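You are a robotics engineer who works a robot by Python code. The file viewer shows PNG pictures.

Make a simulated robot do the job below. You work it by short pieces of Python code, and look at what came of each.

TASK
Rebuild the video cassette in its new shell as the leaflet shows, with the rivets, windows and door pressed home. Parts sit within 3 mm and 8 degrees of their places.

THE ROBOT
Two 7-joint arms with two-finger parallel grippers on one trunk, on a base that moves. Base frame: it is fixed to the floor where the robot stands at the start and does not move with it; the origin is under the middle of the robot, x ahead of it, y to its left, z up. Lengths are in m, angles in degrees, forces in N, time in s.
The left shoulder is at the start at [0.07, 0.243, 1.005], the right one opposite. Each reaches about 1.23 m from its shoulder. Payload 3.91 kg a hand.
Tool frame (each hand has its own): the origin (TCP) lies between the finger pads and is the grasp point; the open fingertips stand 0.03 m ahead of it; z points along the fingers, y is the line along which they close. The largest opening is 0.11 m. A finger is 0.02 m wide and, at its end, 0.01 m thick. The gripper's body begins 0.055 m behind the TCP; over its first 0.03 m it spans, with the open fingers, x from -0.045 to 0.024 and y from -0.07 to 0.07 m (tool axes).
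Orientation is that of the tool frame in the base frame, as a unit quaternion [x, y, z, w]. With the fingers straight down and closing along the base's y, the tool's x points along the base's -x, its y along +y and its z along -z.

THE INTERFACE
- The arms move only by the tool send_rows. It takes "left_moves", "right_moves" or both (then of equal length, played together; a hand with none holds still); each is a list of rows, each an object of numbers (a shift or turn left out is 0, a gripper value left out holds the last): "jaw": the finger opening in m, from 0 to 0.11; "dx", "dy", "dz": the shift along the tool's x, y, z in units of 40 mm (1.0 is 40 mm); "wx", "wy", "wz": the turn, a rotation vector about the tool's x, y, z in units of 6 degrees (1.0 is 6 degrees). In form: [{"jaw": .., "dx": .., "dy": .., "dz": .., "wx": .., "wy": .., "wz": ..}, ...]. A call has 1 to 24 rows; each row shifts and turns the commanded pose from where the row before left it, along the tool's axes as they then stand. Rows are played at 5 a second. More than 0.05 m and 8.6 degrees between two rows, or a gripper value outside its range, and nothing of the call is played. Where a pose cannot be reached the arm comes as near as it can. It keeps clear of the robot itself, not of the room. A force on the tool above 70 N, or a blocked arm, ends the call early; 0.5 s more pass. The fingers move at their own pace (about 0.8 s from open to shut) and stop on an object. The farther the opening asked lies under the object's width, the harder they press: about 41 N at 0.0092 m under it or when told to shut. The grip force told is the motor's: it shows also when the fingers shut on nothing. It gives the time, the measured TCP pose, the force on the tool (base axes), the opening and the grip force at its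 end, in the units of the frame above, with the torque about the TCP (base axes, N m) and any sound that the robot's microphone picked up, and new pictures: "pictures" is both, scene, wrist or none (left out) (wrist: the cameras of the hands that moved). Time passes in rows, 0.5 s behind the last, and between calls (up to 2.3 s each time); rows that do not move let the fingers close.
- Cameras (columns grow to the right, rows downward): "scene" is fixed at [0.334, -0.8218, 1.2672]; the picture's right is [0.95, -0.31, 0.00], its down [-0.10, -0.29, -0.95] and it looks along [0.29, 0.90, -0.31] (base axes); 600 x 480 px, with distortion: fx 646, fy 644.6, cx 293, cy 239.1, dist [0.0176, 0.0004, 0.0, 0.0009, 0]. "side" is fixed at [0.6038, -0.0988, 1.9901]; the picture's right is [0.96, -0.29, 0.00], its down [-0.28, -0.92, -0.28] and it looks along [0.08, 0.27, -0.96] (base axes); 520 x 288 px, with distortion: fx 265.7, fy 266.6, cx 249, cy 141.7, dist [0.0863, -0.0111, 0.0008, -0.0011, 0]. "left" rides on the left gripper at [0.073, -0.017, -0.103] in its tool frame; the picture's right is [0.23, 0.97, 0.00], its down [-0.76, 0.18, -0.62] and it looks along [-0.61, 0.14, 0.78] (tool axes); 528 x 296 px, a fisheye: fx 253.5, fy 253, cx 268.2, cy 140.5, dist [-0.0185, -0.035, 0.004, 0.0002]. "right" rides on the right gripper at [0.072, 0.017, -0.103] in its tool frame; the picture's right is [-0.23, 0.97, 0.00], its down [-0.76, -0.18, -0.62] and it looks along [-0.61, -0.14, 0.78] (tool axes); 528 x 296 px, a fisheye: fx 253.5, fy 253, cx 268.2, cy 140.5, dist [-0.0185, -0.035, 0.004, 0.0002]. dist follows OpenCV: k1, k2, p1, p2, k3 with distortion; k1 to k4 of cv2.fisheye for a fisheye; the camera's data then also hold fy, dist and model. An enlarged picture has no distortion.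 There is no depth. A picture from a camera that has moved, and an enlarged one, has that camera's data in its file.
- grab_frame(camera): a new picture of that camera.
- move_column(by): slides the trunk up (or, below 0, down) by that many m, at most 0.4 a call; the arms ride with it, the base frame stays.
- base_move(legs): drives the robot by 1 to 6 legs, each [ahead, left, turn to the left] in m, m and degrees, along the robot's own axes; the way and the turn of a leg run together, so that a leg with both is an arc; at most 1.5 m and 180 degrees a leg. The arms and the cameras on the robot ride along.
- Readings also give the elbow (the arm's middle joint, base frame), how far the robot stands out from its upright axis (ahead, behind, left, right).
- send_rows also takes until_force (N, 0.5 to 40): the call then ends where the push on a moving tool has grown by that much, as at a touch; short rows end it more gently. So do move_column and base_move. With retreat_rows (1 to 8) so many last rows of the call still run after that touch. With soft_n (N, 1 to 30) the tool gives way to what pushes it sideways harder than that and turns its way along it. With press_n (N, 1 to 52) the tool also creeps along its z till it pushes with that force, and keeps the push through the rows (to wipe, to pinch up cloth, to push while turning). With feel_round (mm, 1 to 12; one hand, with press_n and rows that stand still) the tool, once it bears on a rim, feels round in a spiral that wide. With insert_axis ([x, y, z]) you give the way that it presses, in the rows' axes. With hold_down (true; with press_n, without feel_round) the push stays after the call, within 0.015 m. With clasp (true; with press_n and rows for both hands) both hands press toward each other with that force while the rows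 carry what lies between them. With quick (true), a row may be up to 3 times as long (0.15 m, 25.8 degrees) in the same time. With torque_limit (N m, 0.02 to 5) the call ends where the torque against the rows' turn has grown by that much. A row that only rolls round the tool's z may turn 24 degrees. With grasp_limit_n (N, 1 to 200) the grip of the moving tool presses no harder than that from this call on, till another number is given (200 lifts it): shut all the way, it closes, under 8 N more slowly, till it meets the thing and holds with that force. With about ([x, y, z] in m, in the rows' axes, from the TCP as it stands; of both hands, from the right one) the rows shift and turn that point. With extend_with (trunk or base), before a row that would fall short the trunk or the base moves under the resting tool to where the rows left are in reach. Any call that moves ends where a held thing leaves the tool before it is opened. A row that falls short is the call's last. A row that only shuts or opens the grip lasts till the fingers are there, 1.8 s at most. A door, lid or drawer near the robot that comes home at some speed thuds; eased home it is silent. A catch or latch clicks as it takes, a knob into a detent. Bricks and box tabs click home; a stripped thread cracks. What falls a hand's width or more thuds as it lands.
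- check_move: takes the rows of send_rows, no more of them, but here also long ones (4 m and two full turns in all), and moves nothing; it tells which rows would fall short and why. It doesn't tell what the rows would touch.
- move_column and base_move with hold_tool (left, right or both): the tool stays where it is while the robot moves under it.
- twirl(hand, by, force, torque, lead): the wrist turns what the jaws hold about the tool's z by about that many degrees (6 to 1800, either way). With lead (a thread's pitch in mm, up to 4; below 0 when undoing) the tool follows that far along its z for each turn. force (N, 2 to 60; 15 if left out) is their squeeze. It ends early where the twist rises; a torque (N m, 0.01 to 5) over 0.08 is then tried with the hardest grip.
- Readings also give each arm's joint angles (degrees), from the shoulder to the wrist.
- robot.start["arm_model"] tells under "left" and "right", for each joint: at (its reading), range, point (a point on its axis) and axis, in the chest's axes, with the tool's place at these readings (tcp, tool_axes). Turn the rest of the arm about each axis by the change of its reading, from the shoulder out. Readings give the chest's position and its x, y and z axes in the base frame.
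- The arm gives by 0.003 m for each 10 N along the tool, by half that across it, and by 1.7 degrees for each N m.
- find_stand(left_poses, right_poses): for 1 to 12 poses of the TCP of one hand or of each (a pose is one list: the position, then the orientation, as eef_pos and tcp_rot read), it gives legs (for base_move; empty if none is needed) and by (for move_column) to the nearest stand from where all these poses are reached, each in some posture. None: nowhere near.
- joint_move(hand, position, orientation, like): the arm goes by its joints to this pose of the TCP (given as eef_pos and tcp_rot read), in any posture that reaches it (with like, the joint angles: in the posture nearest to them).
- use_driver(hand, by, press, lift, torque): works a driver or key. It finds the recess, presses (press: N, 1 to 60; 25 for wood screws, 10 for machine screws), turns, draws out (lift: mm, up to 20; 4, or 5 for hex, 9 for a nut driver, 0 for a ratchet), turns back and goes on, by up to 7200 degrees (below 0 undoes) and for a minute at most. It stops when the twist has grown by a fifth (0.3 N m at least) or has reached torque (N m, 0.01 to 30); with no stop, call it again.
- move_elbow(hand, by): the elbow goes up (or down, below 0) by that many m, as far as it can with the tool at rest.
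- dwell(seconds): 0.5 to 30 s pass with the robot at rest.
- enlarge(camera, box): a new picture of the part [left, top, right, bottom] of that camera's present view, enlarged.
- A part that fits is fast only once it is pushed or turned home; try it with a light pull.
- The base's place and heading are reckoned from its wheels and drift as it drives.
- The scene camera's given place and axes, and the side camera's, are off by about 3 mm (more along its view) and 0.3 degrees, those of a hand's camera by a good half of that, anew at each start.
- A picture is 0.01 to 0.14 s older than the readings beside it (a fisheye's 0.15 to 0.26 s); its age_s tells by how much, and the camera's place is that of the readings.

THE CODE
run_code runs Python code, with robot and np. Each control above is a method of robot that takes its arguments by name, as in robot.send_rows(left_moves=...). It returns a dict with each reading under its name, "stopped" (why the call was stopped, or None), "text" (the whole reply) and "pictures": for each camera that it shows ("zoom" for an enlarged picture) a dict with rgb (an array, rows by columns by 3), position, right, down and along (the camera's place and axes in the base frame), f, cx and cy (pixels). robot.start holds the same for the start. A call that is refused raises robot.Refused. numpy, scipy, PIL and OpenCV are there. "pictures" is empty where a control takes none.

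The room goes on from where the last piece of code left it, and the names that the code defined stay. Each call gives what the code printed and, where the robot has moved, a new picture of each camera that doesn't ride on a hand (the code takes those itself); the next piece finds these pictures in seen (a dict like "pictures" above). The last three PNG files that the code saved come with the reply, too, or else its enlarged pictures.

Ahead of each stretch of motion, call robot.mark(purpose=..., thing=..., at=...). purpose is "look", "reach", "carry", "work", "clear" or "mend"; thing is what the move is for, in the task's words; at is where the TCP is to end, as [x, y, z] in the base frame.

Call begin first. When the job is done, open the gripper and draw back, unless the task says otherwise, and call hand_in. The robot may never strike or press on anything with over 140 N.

Request:
begin()

```text
The code runs in /workdir/runs/start0.
time: 0.0
left_eef_pos: [0.6535, 0.3605, 1.1278]
left_tcp_rot: [0.0, 1.0, 0.0, 0.0]
left_ft_force: [0.3, -0.4, -0.5]
left_wrist_torque: [0.04, 0.0, -0.01]
left_grip_width: 0.1099
left_gripper_force: 0.0
left_joint angles: [106.2, 60.8, -73.7, 109.0, 108.5, -115.3, 53.5]
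left_elbow: [0.3503, 0.698, 1.0981]
right_eef_pos: [0.8099, -0.3611, 1.0781]
right_tcp_rot: [-0.001, 1.0, 0.0, 0.001]
right_ft_force: [0.6, 0.0, -0.6]
right_wrist_torque: [0.01, 0.02, -0.01]
right_grip_width: 0.1101
right_gripper_force: 0.1
right_joint angles: [96.0, 49.9, -68.8, 90.3, -86.0, 115.4, -138.1]
right_elbow: [0.4378, -0.6333, 1.0595]
trunk travel left (down, up): [-0.45, 0.49]
robot x, y, heading: [0.0006, -0.0039, 0.2]
stands out: [0.878, 0.27, 0.789, 0.728]
chest position: [0.0102, 0.0008, 1.0042]
chest axes: [[1.0, 0.0, -0.0092], [0.0, 1.0, -0.0003], [0.0092, 0.0003, 1.0]]
at 0 s; pictures: scene, side
```

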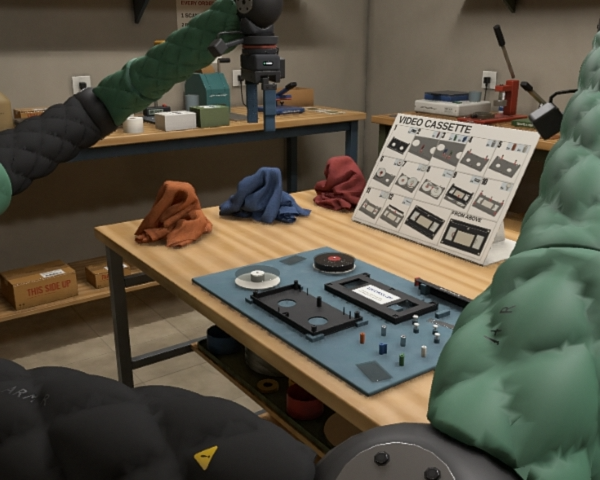

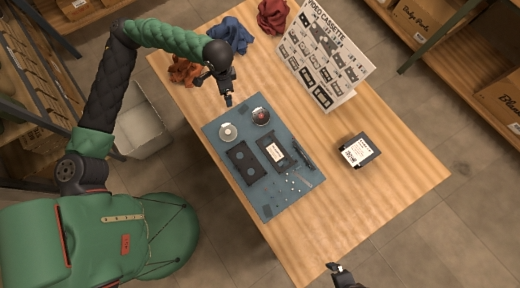

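```python
from PIL import Image
import cv2
print(robot.start.keys())
print(robot.start["arm_model"])
def save(p,name):
    Image.fromarray(np.asarray(p['rgb']).astype(np.uint8)).save(name)
r=robot.enlarge(camera='scene',box=[345,105,545,270]); z1=r['pictures']['zoom']; save(z1,'leaflet.png'); print({k:v for k,v in z1.items() if k!='rgb'}, z1['rgb'].shape)
r=robot.enlarge(camera='scene',box=[185,235,485,400]); z2=r['pictures']['zoom']; save(z2,'mat.png')
r=robot.enlarge(camera='side',box=[195,85,335,230]); z3=r['pictures']['zoom']; save(z3,'mat_side.png')
```

```text
dict_keys(['stopped', 'text', 'time', 'left_eef_pos', 'left_tcp_rot', 'left_ft_force', 'left_wrist_torque', 'left_grip_width', 'left_gripper_force', 'left_joint angles', 'left_elbow', 'right_eef_pos', 'right_tcp_rot', 'right_ft_force', 'right_wrist_torque', 'right_grip_width', 'right_gripper_force', 'right_joint angles', 'right_elbow', 'trunk travel left (down, up)', 'robot x, y, heading', 'stands out', 'chest position', 'chest axes', 'pictures', 'arm_model'])
{'left': {'at': [106.23, 60.84, -73.7, 109.04, 108.52, -115.32, 53.51], 'range': [[-66.0, 170.0], [-23.0, 147.0], [-147.0, 147.0], [2.0, 144.0], [-164.0, 164.0], [-115.0, 115.0], [-172.0, 172.0]], 'point': [[0.0608, 0.1555, 0.0014], [0.0608, 0.2422, 0.0014], [0.1365, 0.3838, 0.0242], [0.3399, 0.6971, 0.0964], [0.4496, 0.6059, 0.1773], [0.6295, 0.3591, 0.3254], [0.6305, 0.3591, 0.2704]], 'axis': [[0.0, -1.0, -0.0003], [-0.2883, -0.0003, 0.9575], [-0.4665, -0.8732, -0.1407], [0.5114, -0.1365, -0.8484], [-0.53, 0.7271, -0.4364], [-0.8039, -0.5946, -0.0144], [-0.0174, -0.0008, 0.9998]], 'slides': [False, False, False, False, False, False, False], 'tcp': [0.6328, 0.3592, 0.1354], 'tool_axes': [[-0.9998, 0.0, -0.0174], [0.0, 1.0, 0.0007], [0.0174, 0.0008, -0.9998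]]}, 'right': {'at': [95.97, 49.92, -68.79, 90.26, -85.99, 115.37, -138.1], 'range': [[-66.0, 170.0], [-23.0, 147.0], [-147.0, 147.0], [2.0, 144.0], [-164.0, 164.0], [-115.0, 115.0], [-172.0, 172.0]], 'point': [[0.0608, -0.1562, 0.0013], [0.0608, -0.2428, 0.0012], [0.1646, -0.367, 0.013], [0.4315, -0.6344, 0.0568], [0.5616, -0.5663, 0.1299], [0.7873, -0.3614, 0.2793], [0.7883, -0.3614, 0.2243]], 'axis': [[0.0, -1.0, -0.0003], [0.1131, 0.0003, -0.9936], [0.6397, -0.7652, 0.0726], [-0.3805, -0.2333, 0.8949], [0.665, 0.6035, 0.4401], [-0.6677, 0.7443, -0.0117], [0.0175, -0.0001, -0.9998]], 'slides': [False, False, False, False, False, False, False], 'tcp': [0.7906, -0.3614, 0.0893], 'tool_axes': [[-0.9998, 0.0001, -0.0175], [0.0001, 1.0, -0.0001], [0.0175, -0.0001, -0.9998]]}}
{'position': array([ 0.334 , -0.8218,  1.2672]), 'right': array([ 0.9508, -0.3099,  0.    ]), 'down': array([-0.0956, -0.2933, -0.9512]), 'along': array([ 0.2948,  0.9044, -0.3084]), 'f': 1871.8, 'cx': -139.0, 'cy': 388.9, 'age_s': 0.019} (479, 600, 3)
at 0 s; pictures: leaflet.png, mat.png, mat_side.png
```

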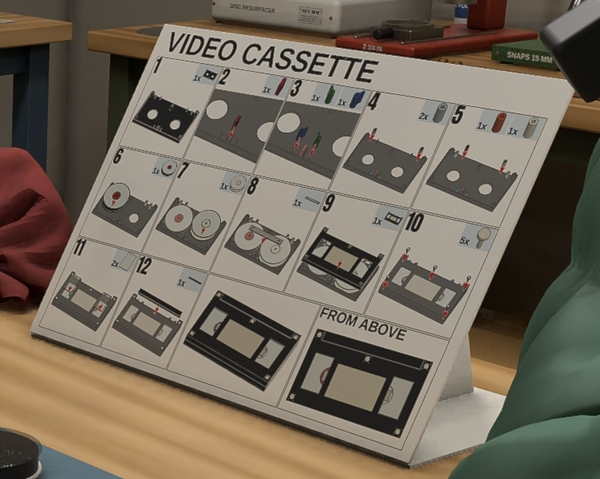

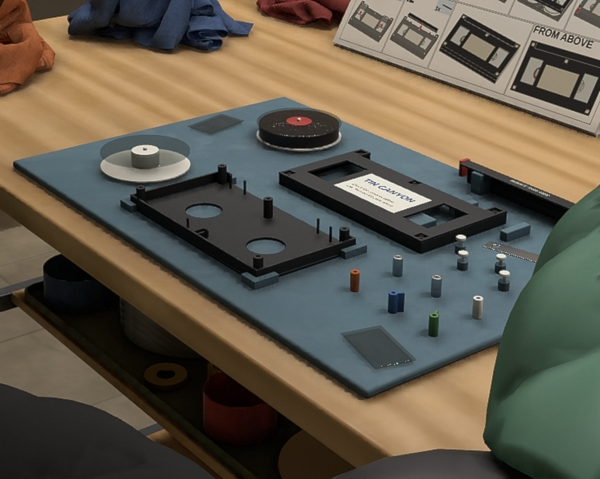

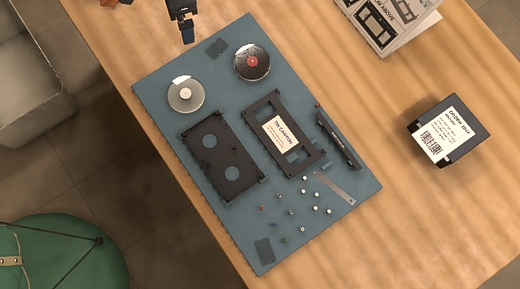

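```python
def zoom(cam,box,name=None,up=1):
    r=robot.enlarge(camera=cam,box=[int(b) for b in box]); z=r['pictures']['zoom']
    if name:
        im=Image.fromarray(np.asarray(z['rgb']).astype(np.uint8))
        if up!=1: im=im.resize((int(im.width*up),int(im.height*up)),Image.LANCZOS)
        im.save(name)
    return z
a=zoom('scene',[380,118,470,180],'l1.png',1.8)
b=zoom('scene',[450,125,540,195],'l2.png',1.8)
c=zoom('scene',[365,150,455,215],'l3.png',1.8)
```

```text
at 0 s; pictures: l1.png, l2.png, l3.png
```

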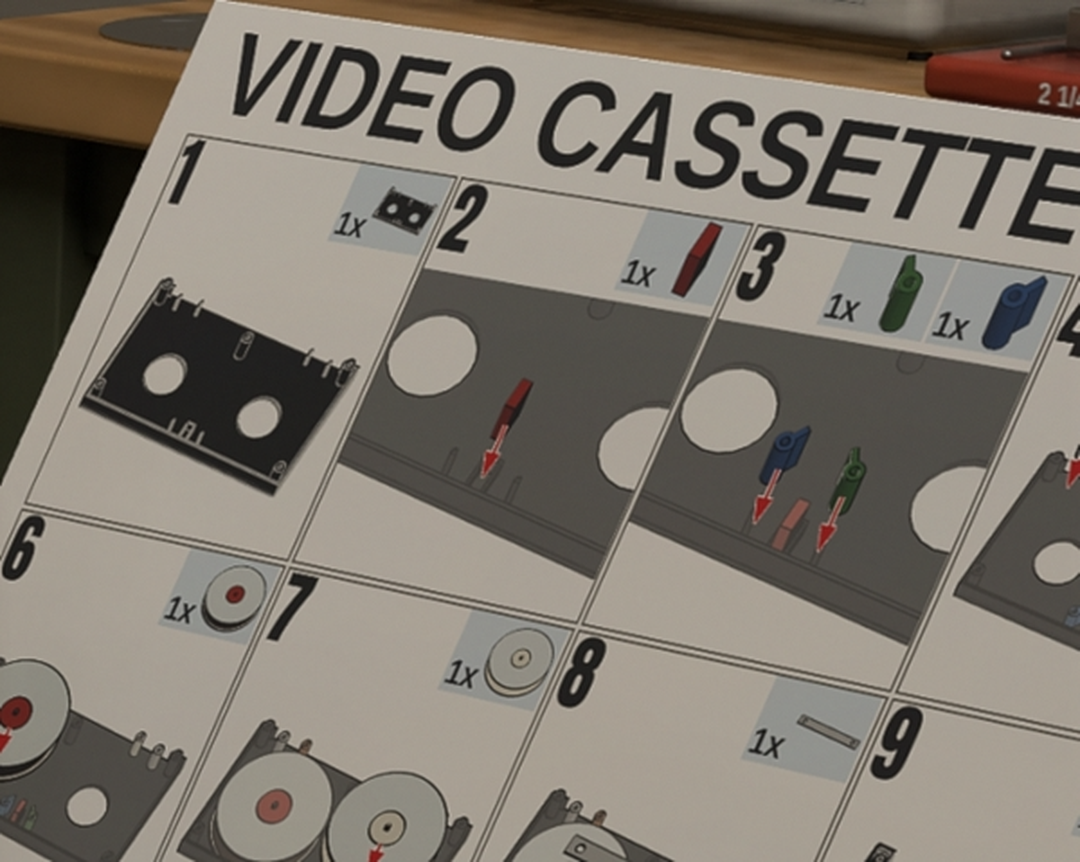

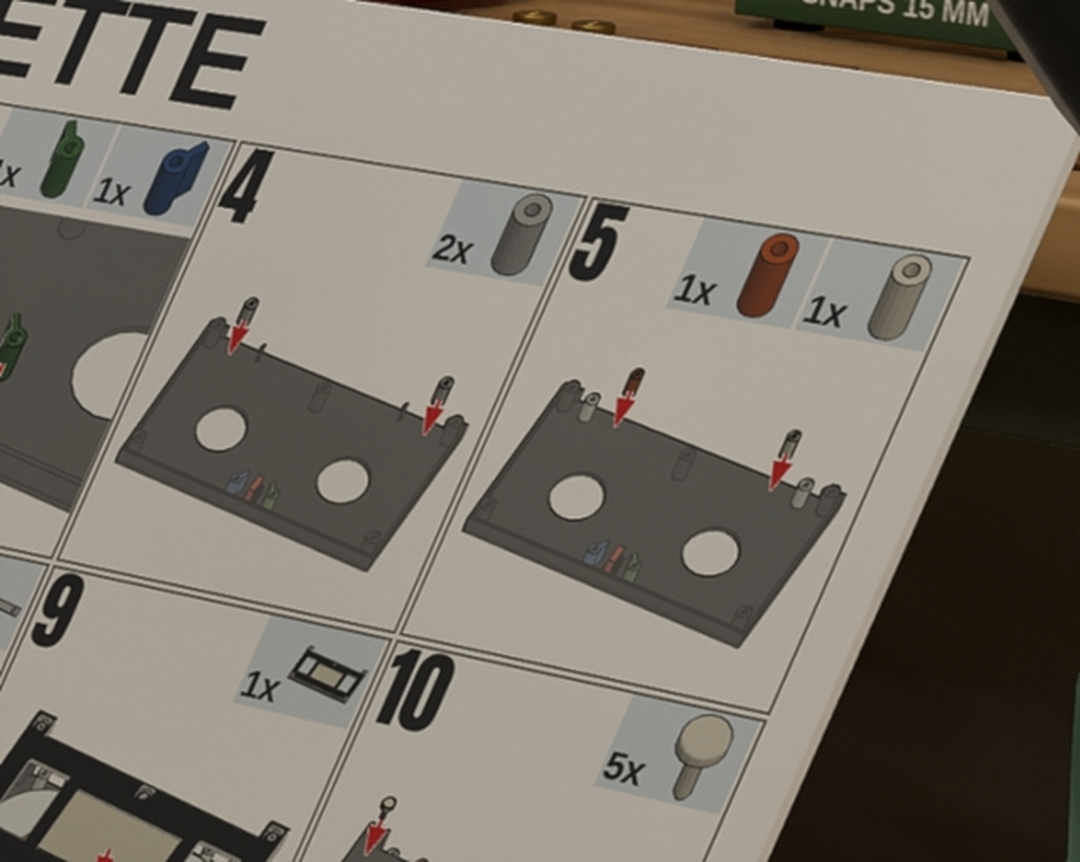

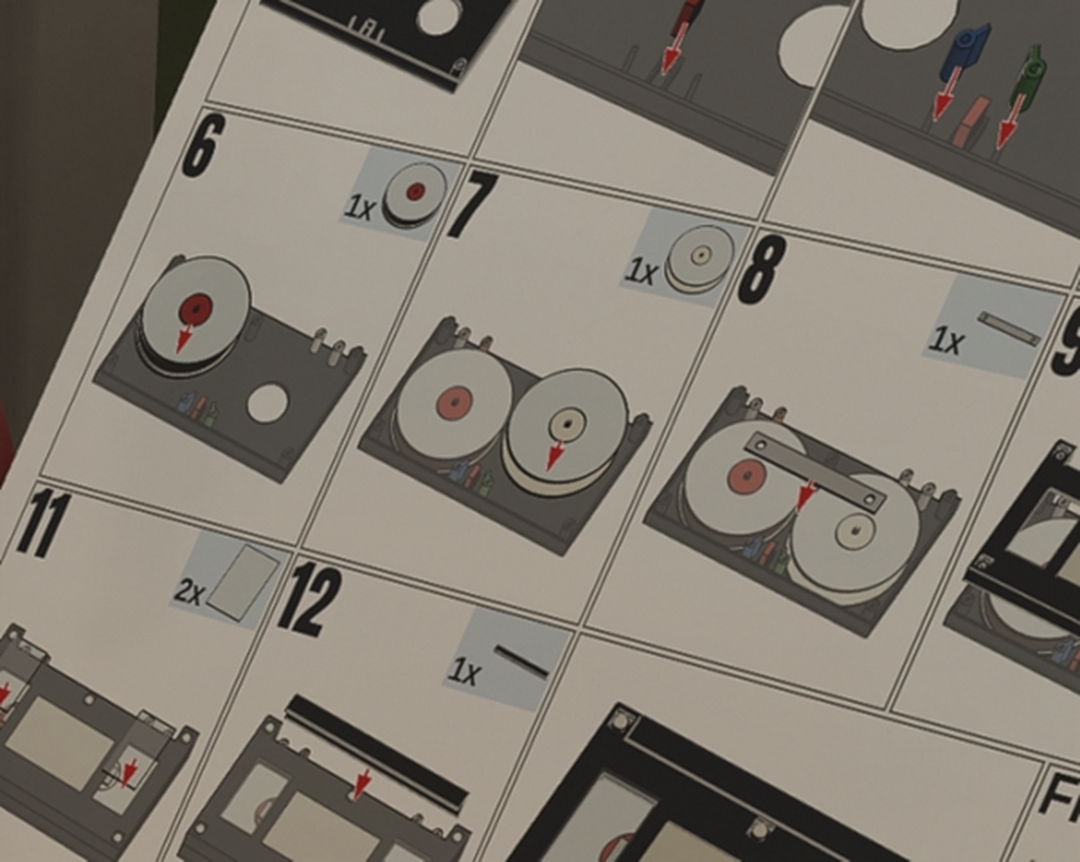

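```python
a=zoom('scene',[435,160,525,225],'l4.png',1.8)
b=zoom('scene',[350,185,440,250],'l5.png',1.8)
c=zoom('scene',[415,200,505,265],'l6.png',1.8)
```

```text
at 0 s; pictures: l4.png, l5.png, l6.png
```

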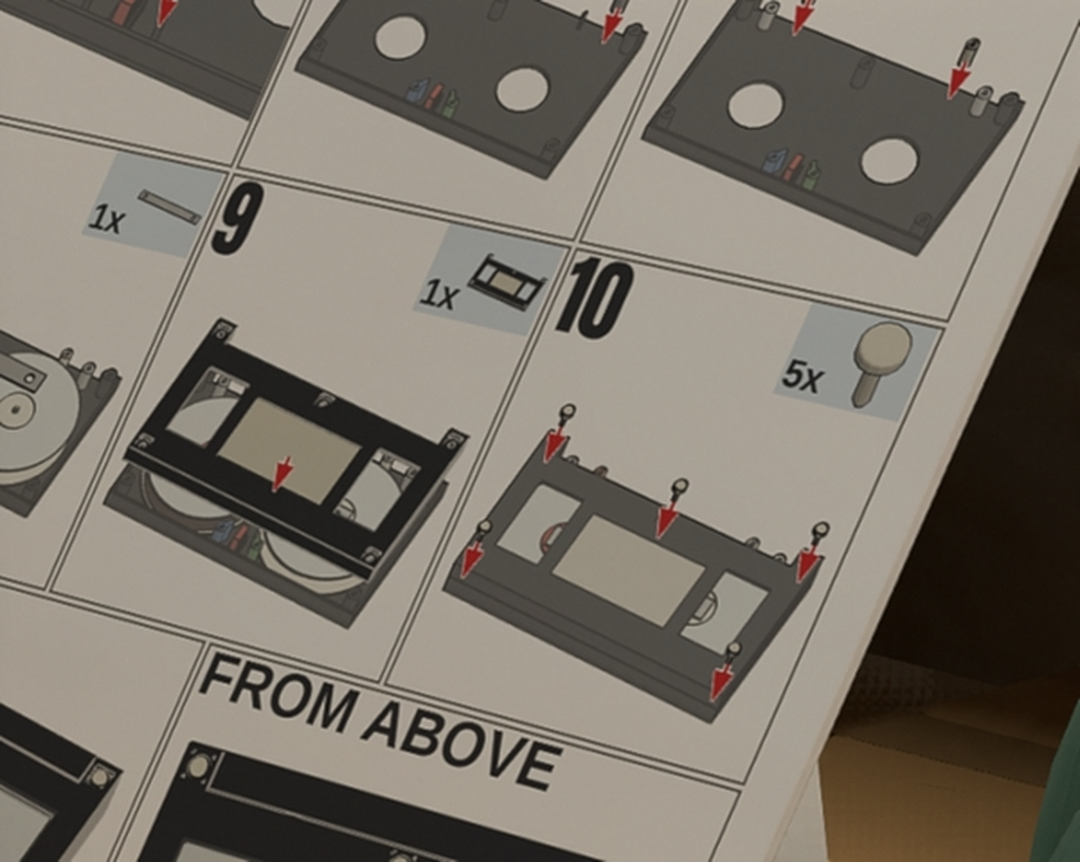

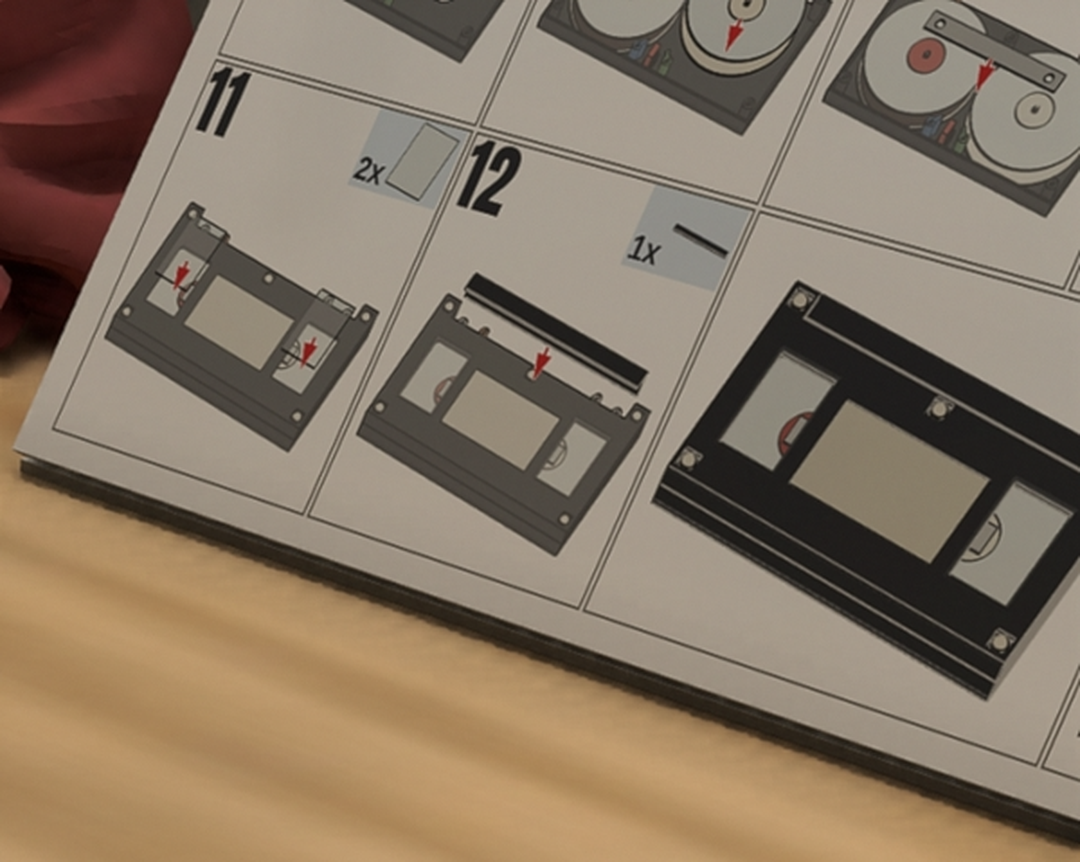

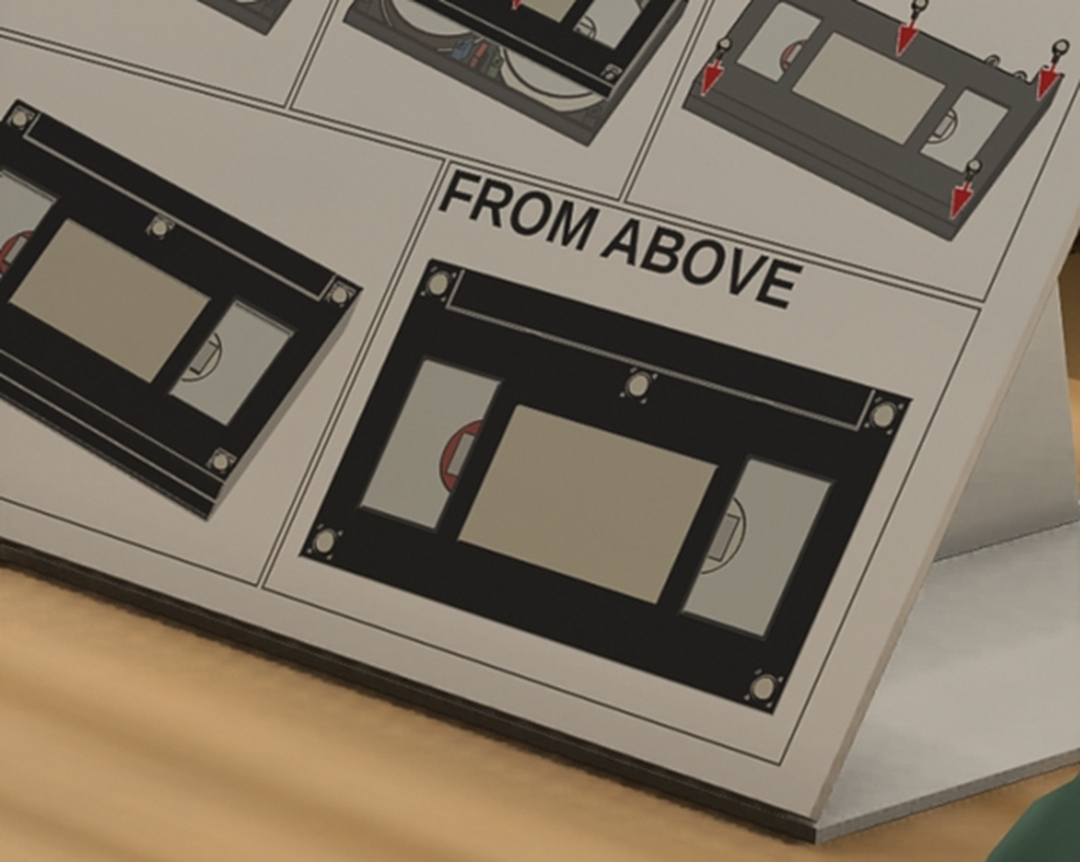

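```python
S1=zoom('scene',[235,270,335,350],'m1.png',1.8)
S2=zoom('scene',[290,275,390,355],'m2.png',1.8)
S3=zoom('scene',[350,305,450,385],'m3.png',1.8)
```

```text
at 0 s; pictures: m1.png, m2.png, m3.png
```

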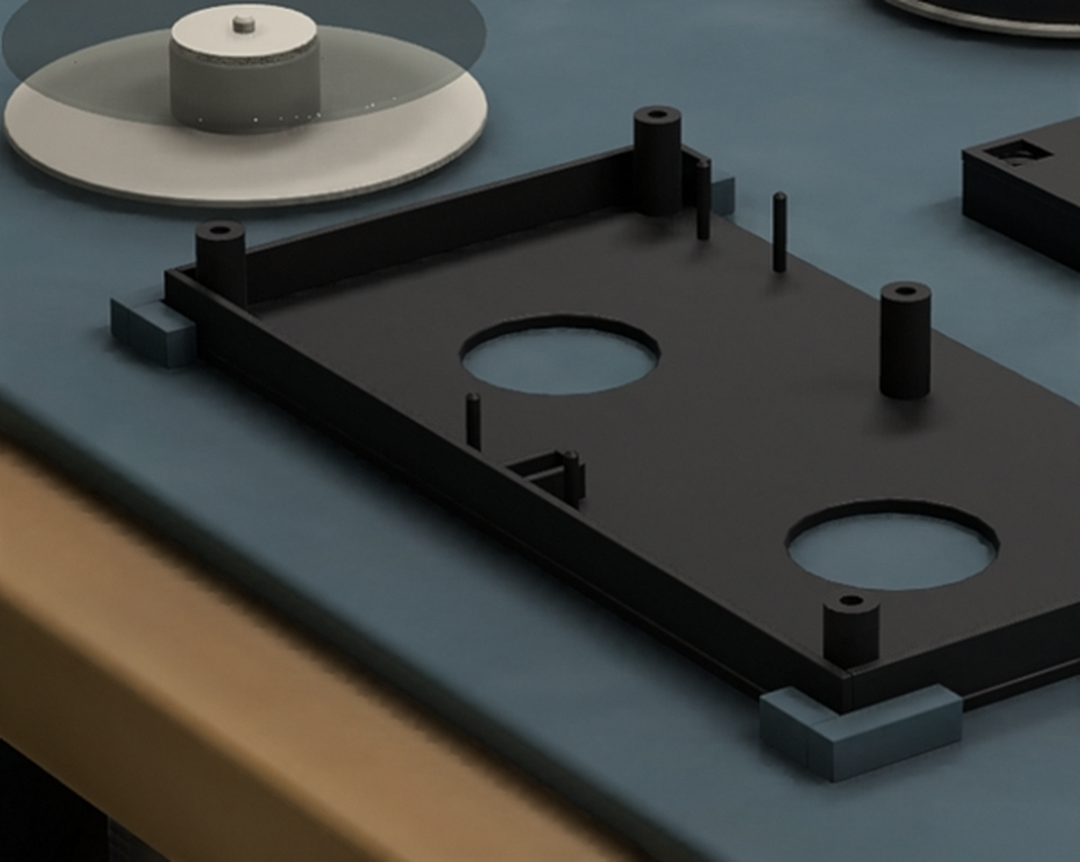

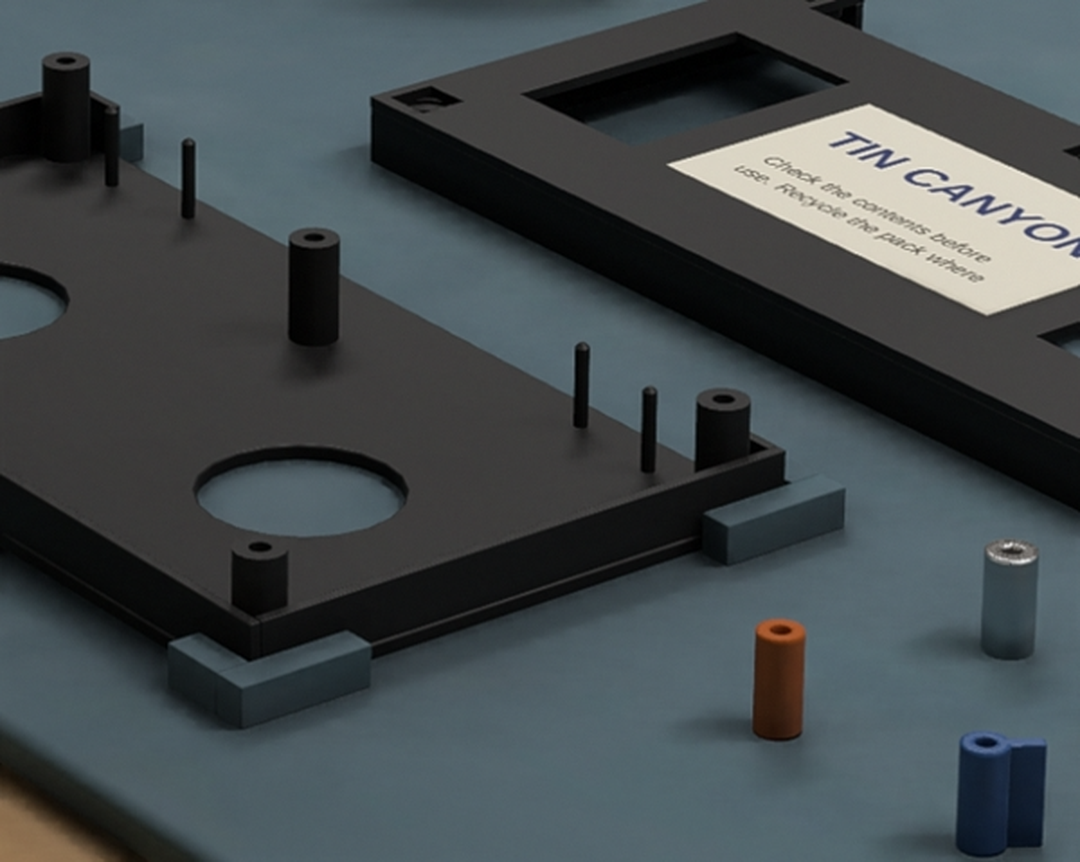

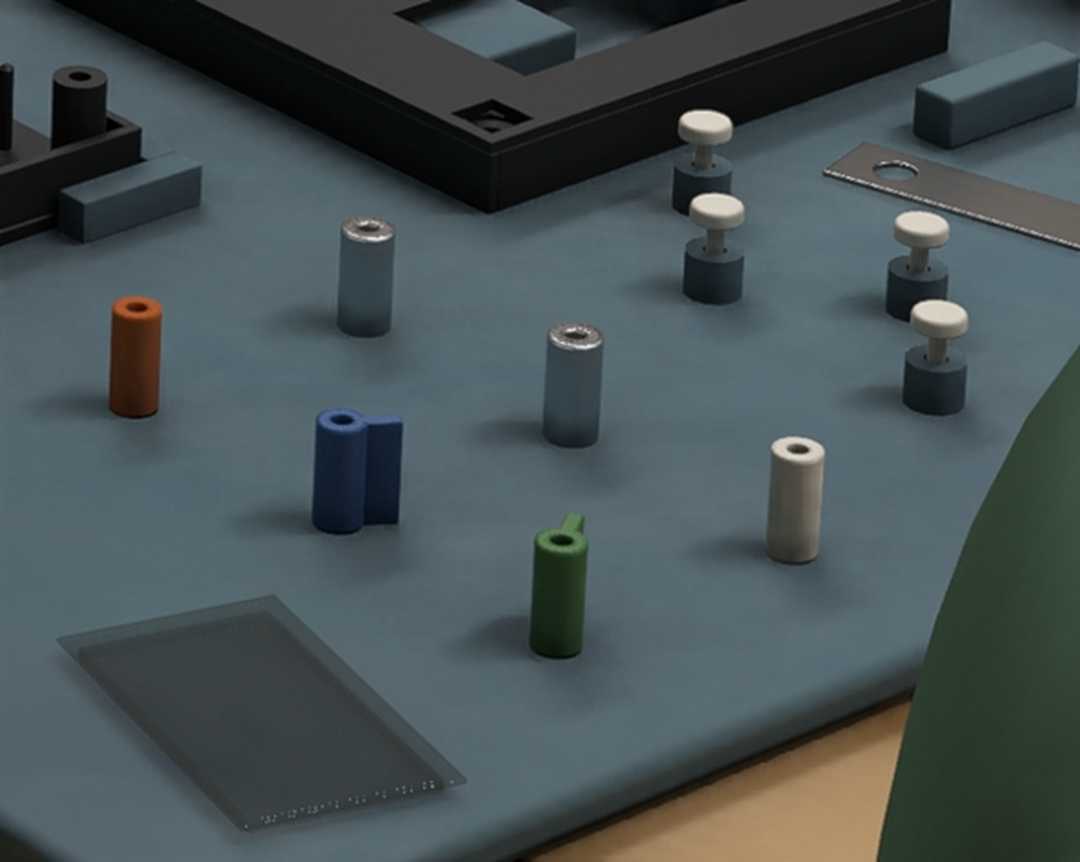

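```python
S4=zoom('scene',[380,260,480,340],'m4.png',1.8)
S5=zoom('scene',[270,235,370,315],'m5.png',1.8)
S6=zoom('scene',[320,260,440,340],'m6.png',1.8)
```

```text
at 0 s; pictures: m4.png, m5.png, m6.png
```

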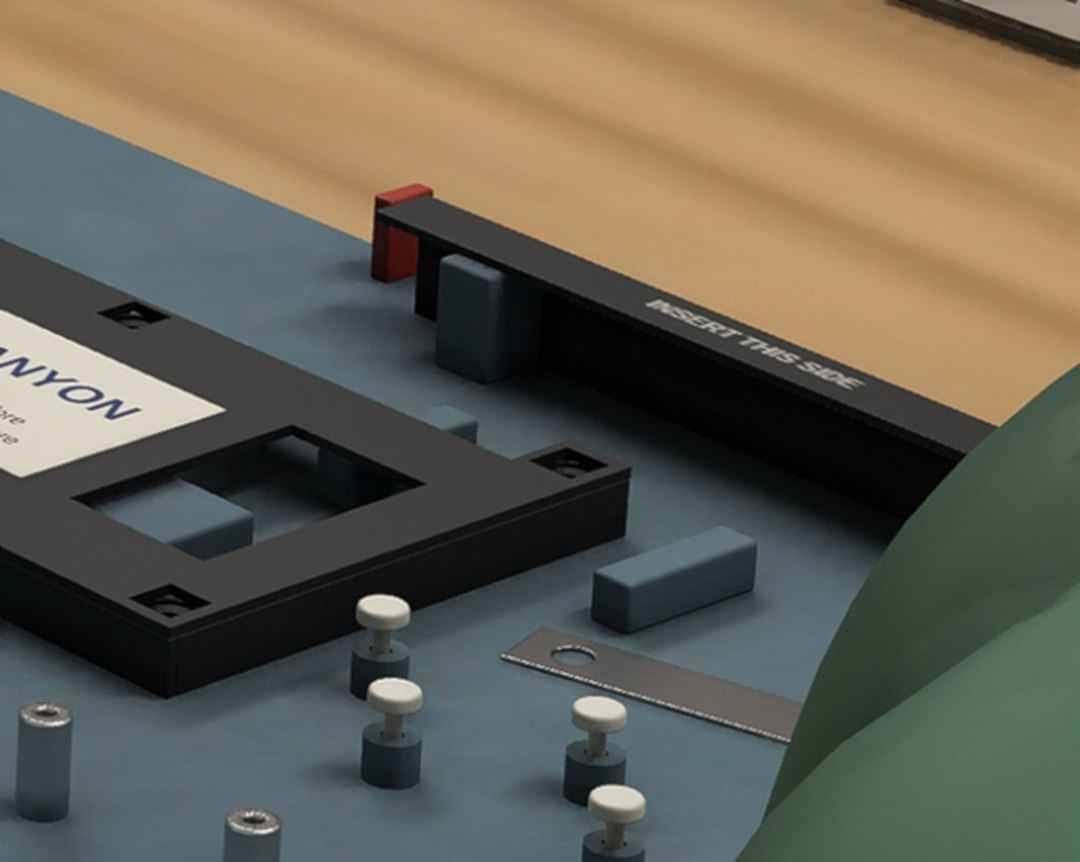

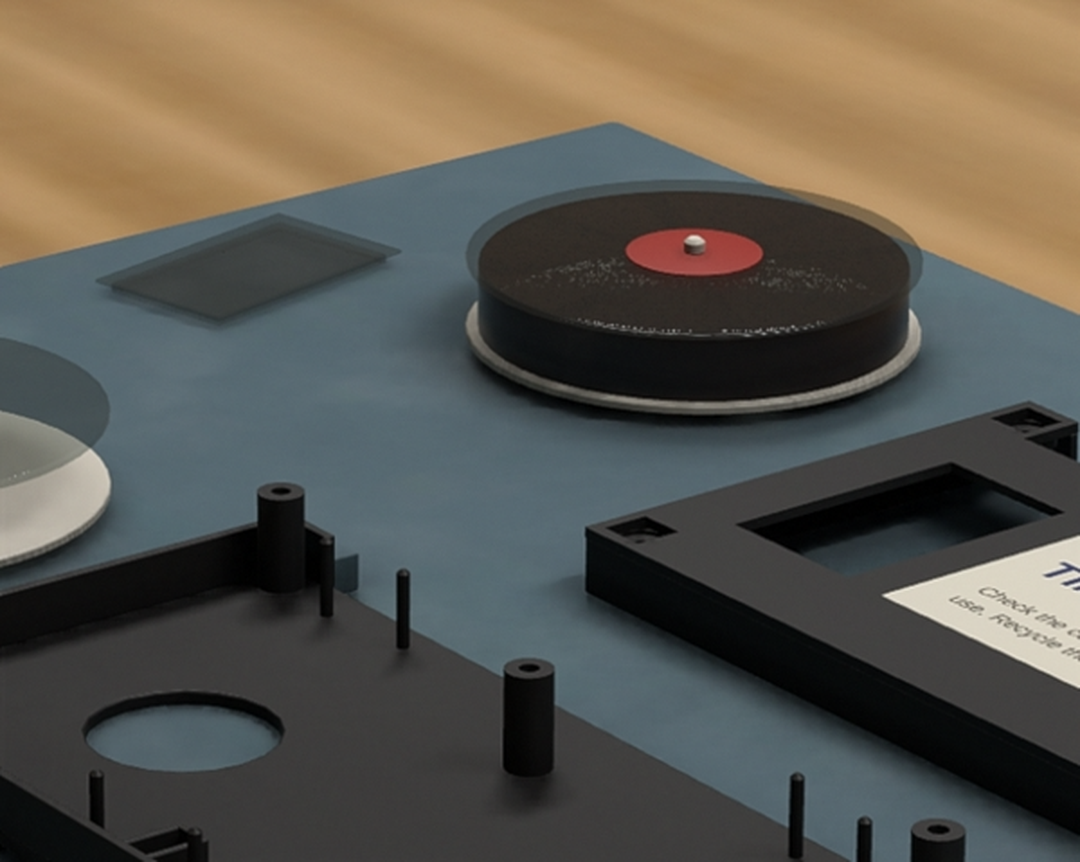

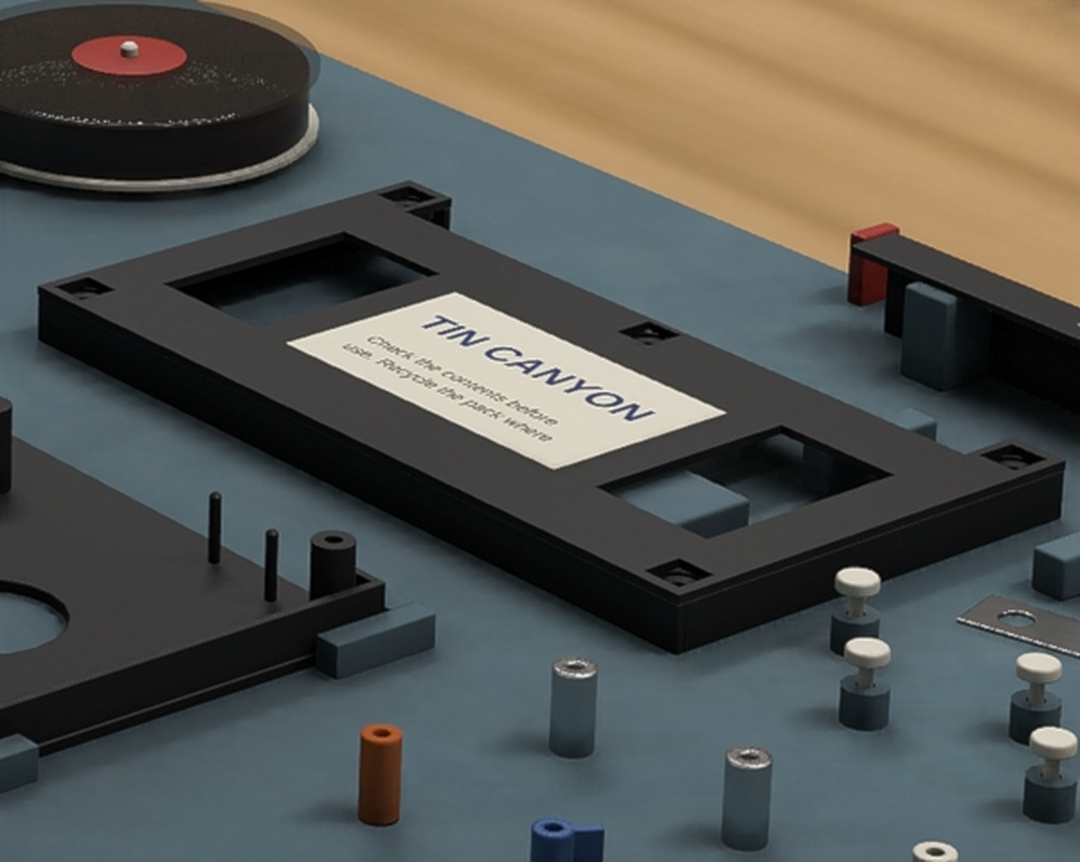

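```python
T1=zoom('side',[205,135,292,190],'t1.png',2.2)
T2=zoom('side',[250,160,337,225],'t2.png',2.2)
T3=zoom('side',[245,120,332,180],'t3.png',2.2)
T4=zoom('side',[200,90,287,150],None,2.2)
for T in (T1,T2,T3,T4): print({k:v for k,v in T.items() if k!='rgb'}, T['rgb'].shape)
```

```text
{'position': array([ 0.6038, -0.0988,  1.9901]), 'right': array([ 0.9568, -0.2906,  0.    ]), 'down': array([-0.2791, -0.919 , -0.2785]), 'along': array([ 0.0809,  0.2665, -0.9604]), 'f': 1404.2, 'cx': 262.4, 'cy': 35.2, 'age_s': 0.028} (289, 520, 3)
{'position': array([ 0.6038, -0.0988,  1.9901]), 'right': array([ 0.9568, -0.2906,  0.    ]), 'down': array([-0.2791, -0.919 , -0.2785]), 'along': array([ 0.0809,  0.2665, -0.9604]), 'f': 1195.4, 'cx': 61.4, 'cy': -81.4, 'age_s': 0.028} (289, 520, 3)
{'position': array([ 0.6038, -0.0988,  1.9901]), 'right': array([ 0.9568, -0.2906,  0.    ]), 'down': array([-0.2791, -0.919 , -0.2785]), 'along': array([ 0.0809,  0.2665, -0.9604]), 'f': 1284.5, 'cx': 70.4, 'cy': 104.5, 'age_s': 0.028} (289, 520, 3)
{'position': array([ 0.6038, -0.0988,  1.9901]), 'right': array([ 0.9568, -0.2906,  0.    ]), 'down': array([-0.2791, -0.919 , -0.2785]), 'along': array([ 0.0809,  0.2665, -0.9604]), 'f': 1286.2, 'cx': 286.3, 'cy': 248.7, 'age_s': 0.028} (289, 520, 3)
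at 0 s; pictures: t1.png, t2.png, t3.png
```

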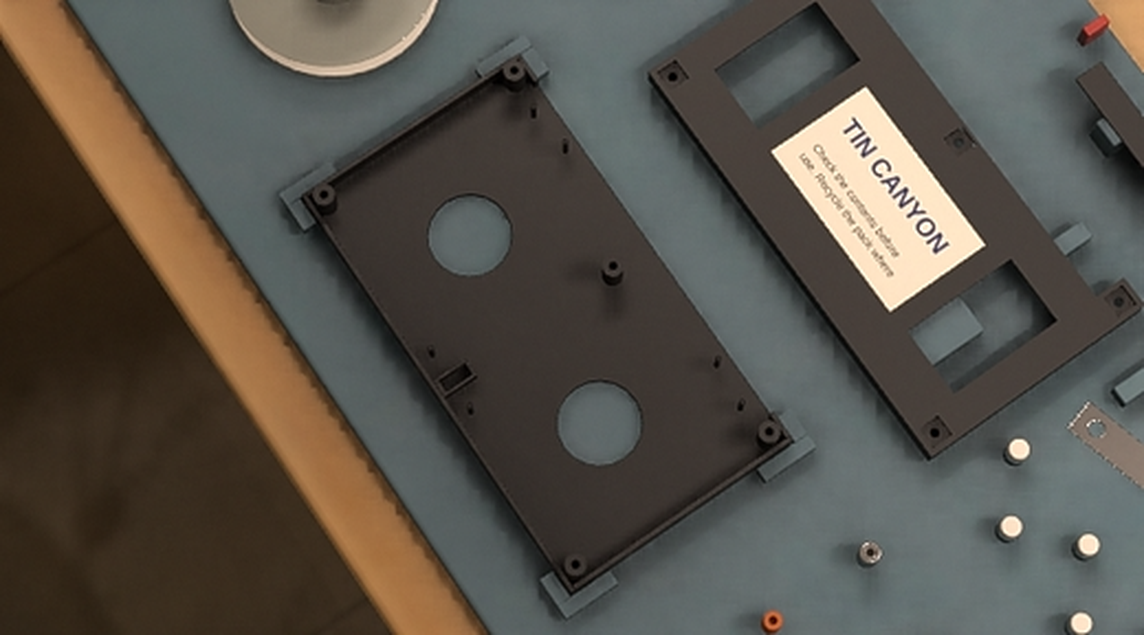

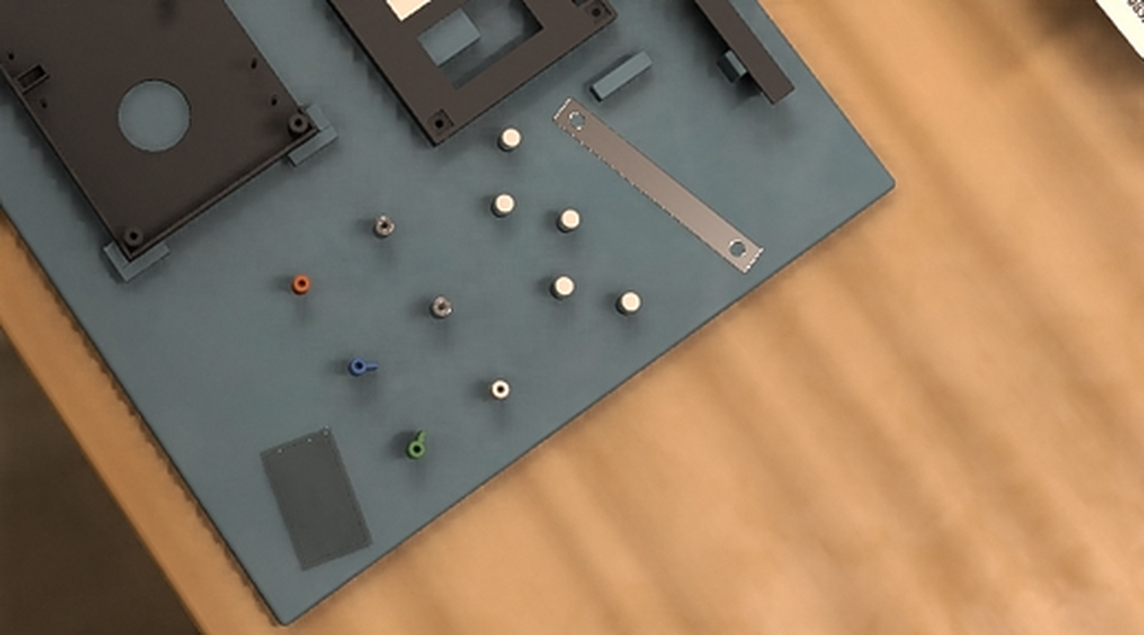

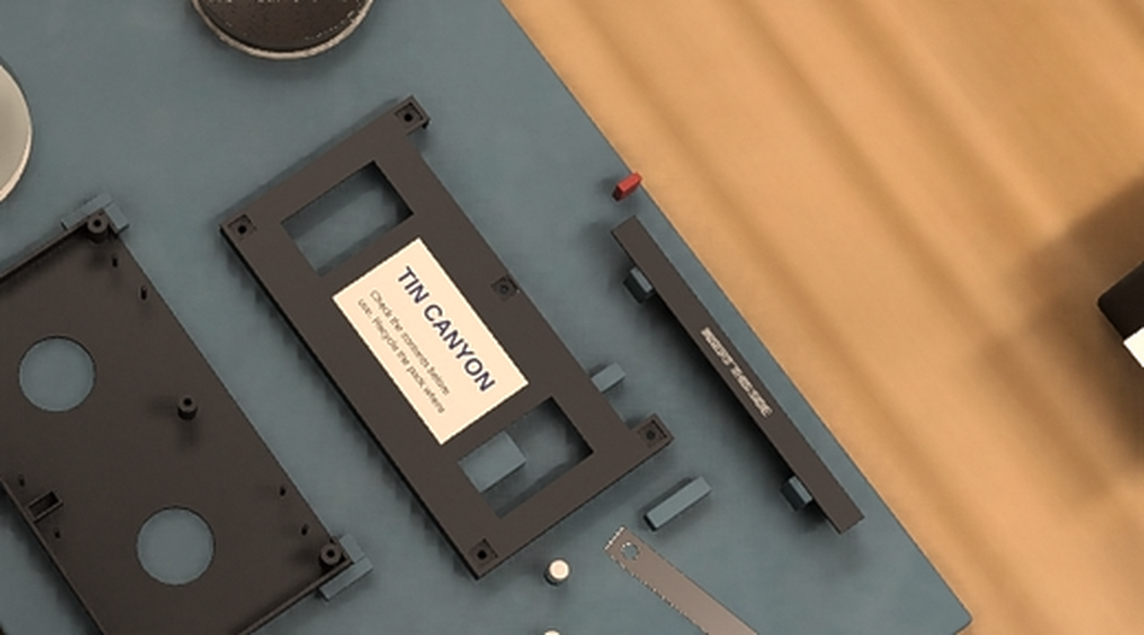

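```python
from scipy.spatial.transform import Rotation as Rot
from scipy.optimize import least_squares
np.set_printoptions(precision=4,suppress=True,linewidth=160)
def ray(p,u,v,up=1):
    u=(u+0.5)/up-0.5; v=(v+0.5)/up-0.5
    d=np.array(p['along'])+np.array(p['right'])*(u-p['cx'])/p['f']+np.array(p['down'])*(v-p['cy'])/p['f']
    return np.array(p['position'],float),d/np.linalg.norm(d)
def tri(*rays):
    A=np.zeros((3,3));b=np.zeros(3)
    for o,d in rays:
        M=np.eye(3)-np.outer(d,d);A+=M;b+=M@o
    x=np.linalg.solve(A,b)
    return x,[np.linalg.norm(np.cross(x-o,d))*1000 for o,d in rays]
def onz(r,z):
    o,d=r; return o+d*(z-o[2])/d[2]
def proj(p,X,up=1):
    X=np.atleast_2d(X)-np.array(p['position'])
    z=X@np.array(p['along'])
    u=p['cx']+p['f']*(X@np.array(p['right']))/z; v=p['cy']+p['f']*(X@np.array(p['down']))/z
    return np.stack([(u+0.5)*up-0.5,(v+0.5)*up-0.5],-1)
obs={
'post_nl':[(S1,220,230,1.8),(T1,323,194,2.2)],
'post_fl':[(S1,657,114,1.8),(T1,513,72,2.2)],
'post_m':[(S1,905,291,1.8),(T1,612,272,2.2)],
'post_fr':[(S2,722,399,1.8),(T1,769,431,2.2)],
'post_nr':[(S1,851,601,1.8),(T1,574,565,2.2)],
'holeL':[(S1,560,353,1.8),(T1,470,235,2.2)],
'holeR':[(S1,892,544,1.8),(T1,599,423,2.2)],
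'orange':[(S3,136,306,1.8),(T2,301,284,2.2)],
'steel1':[(S3,368,228,1.8),(T2,384,225,2.2)],
'steel2':[(S3,575,335,1.8),(T2,441,306,2.2)],
'white':[(S3,797,449,1.8),(T2,500,389,2.2)],
'blue':[(S3,341,419,1.8),(T2,358,366,2.2)],
'green':[(S3,561,540,1.8),(T2,416,449,2.2)],
'riv1':[(S3,705,122,1.8),(T2,511,138,2.2)],
'riv2':[(S3,717,206,1.8),(T2,504,203,2.2)],
'riv3':[(S3,921,224,1.8),(T2,570,218,2.2)],
'riv4':[(S3,939,313,1.8),(T2,564,286,2.2)],
'red':[(S4,403,191,1.8),(T3,628,184,2.2)],
'sprhole':[(S3,896,170,1.8),(T2,577,119,2.2)],
'win1a':[(S3,58,639,1.8),(T2,261,453,2.2)],
'win1b':[(S3,274,596,1.8),(T2,329,427,2.2)],
'win1c':[(S3,467,782,1.8),(T2,372,543,2.2)],
'win1d':[(S3,245,830,1.8),(T2,303,571,2.2)],
'top_nl':[(S6,38,288,1.8),(T3,221,226,2.2)],
'top_nr':[(S6,681,596,1.8),(T3,479,575,2.2)],
'top_fr':[(S6,1065,463,1.8),(T3,674,437,2.2)],
'top_fl':[(S6,411,180,1.8),(T3,412,96,2.2)],
}
P0={}
for k,o in obs.items():
    x,e=tri(*[ray(*a) for a in o]);P0[k]=x;print(k,x,np.round(e,1))
```

```text
post_nl [0.5962 0.2072 0.8264] [2.7 2.7]
post_fl [0.6806 0.2329 0.8268] [2.6 2.6]
post_m [0.6938 0.1448 0.8278] [2.2 2.2]
post_fr [0.7324 0.0687 0.8268] [1.9 1.9]
post_nr [0.6473 0.0417 0.827 ] [2.3 2.3]
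holeL [0.6463 0.1791 0.8093] [2.3 2.3]
holeR [0.6729 0.0932 0.8094] [2.2 2.2]
orange [0.7118 0.0006 0.8234] [1.9 1.9]
steel1 [0.755  0.0145 0.8228] [1.9 1.9]
steel2 [ 0.7676 -0.0264  0.8229] [1.8 1.8]
white [ 0.7804 -0.0676  0.8232] [1.6 1.6]
blue [ 0.7246 -0.0403  0.8234] [1.8 1.8]
green [ 0.7375 -0.0811  0.8233] [1.7 1.7]
riv1 [0.8215 0.0351 0.8212] [1.7 1.7]
riv2 [0.8091 0.0085 0.8211] [1.8 1.8]
riv3 [ 0.8349 -0.0063  0.821 ] [1.6 1.6]
riv4 [ 0.8221 -0.0337  0.8214] [1.5 1.5]
red [0.9054 0.1849 0.823 ] [2. 2.]
sprhole [0.8556 0.036  0.8078] [1.8 1.8]
win1a [ 0.6735 -0.0626  0.8098] [1.5 1.5]
win1b [ 0.7056 -0.0609  0.8099] [1.7 1.7]
win1c [ 0.7083 -0.113   0.8097] [1.9 1.9]
win1d [ 0.6761 -0.1153  0.8099] [1.8 1.8]
top_nl [0.732  0.2193 0.8184] [2. 2.]
top_nr [0.7899 0.0432 0.8186] [2. 2.]
top_fr [0.8874 0.0749 0.8182] [1.7 1.7]
top_fl [0.8297 0.2514 0.8189] [2.2 2.2]
at 0 s; pictures: none, as the robot has not moved
```

```python
def avgzoom(cam,box,n=4):
    zs=[zoom(cam,box) for _ in range(n)]
    z=dict(zs[0]); z['rgb']=np.mean([np.asarray(q['rgb'],float) for q in zs],0)
    return z
def sv(arr,name,up=1,gain=1,gamma=1):
    a=np.clip(np.asarray(arr,float)*gain/255,0,1)**gamma*255
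    im=Image.fromarray(a.astype(np.uint8))
    if up!=1: im=im.resize((int(im.width*up),int(im.height*up)),Image.BICUBIC)
    im.save(name)
# leaflet plane: corners of the printed frame in the first zoom
LA=avgzoom('scene',[380,118,470,180]); LB=avgzoom('scene',[450,125,540,195]); LC=avgzoom('scene',[415,200,505,265]); LD=avgzoom('scene',[350,185,440,250])
rs=[ray(LA,188,134,1.8),ray(LB,969,258,1.8),ray(LC,780,764,1.8),ray(LD,54,429,1.8)]
# solve for a rectangle
def res(t):
    X=[o+d*s for (o,d),s in zip(rs,[1.3,*t])]
    return np.r_[X[0]+X[2]-X[1]-X[3]]
t=least_squares(res,[1.3,1.3,1.3]).x
X=[o+d*s for (o,d),s in zip(rs,[1.3,*t])]
e1=X[1]-X[0];e2=X[3]-X[0];print(np.linalg.norm(e1),np.linalg.norm(e2),np.degrees(np.arccos(e1@e2/np.linalg.norm(e1)/np.linalg.norm(e2))))
LX=X
def rect(z,a0,a1,b0,b1,W):
    H=int(W*(b1-b0)*np.linalg.norm(e2)/((a1-a0)*np.linalg.norm(e1)))
    A,B=np.meshgrid(np.linspace(a0,a1,W),np.linspace(b0,b1,H))
    Pw=LX[0]+A[...,None]*e1+B[...,None]*e2
    uv=proj(z,Pw.reshape(-1,3)).reshape(H,W,2).astype(np.float32)
    return cv2.remap(np.asarray(z['rgb'],np.float32),uv[...,0],uv[...,1],cv2.INTER_CUBIC)
LE=avgzoom('scene',[405,118,505,198],6)
sv(rect(LE,0.4,0.6,0,0.335,1000),'p3.png',gain=1.5)
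sv(rect(LE,0.2,0.4,0,0.335,1000),'p2.png',gain=1.5)
sv(rect(LE,0.6,0.8,0,0.335,1000),'p4.png',gain=1.5)
```

```text
0.30432560001216086 0.19910958802217532 90.0984540175397
at 0 s; pictures: p3.png, p2.png, p4.png
```

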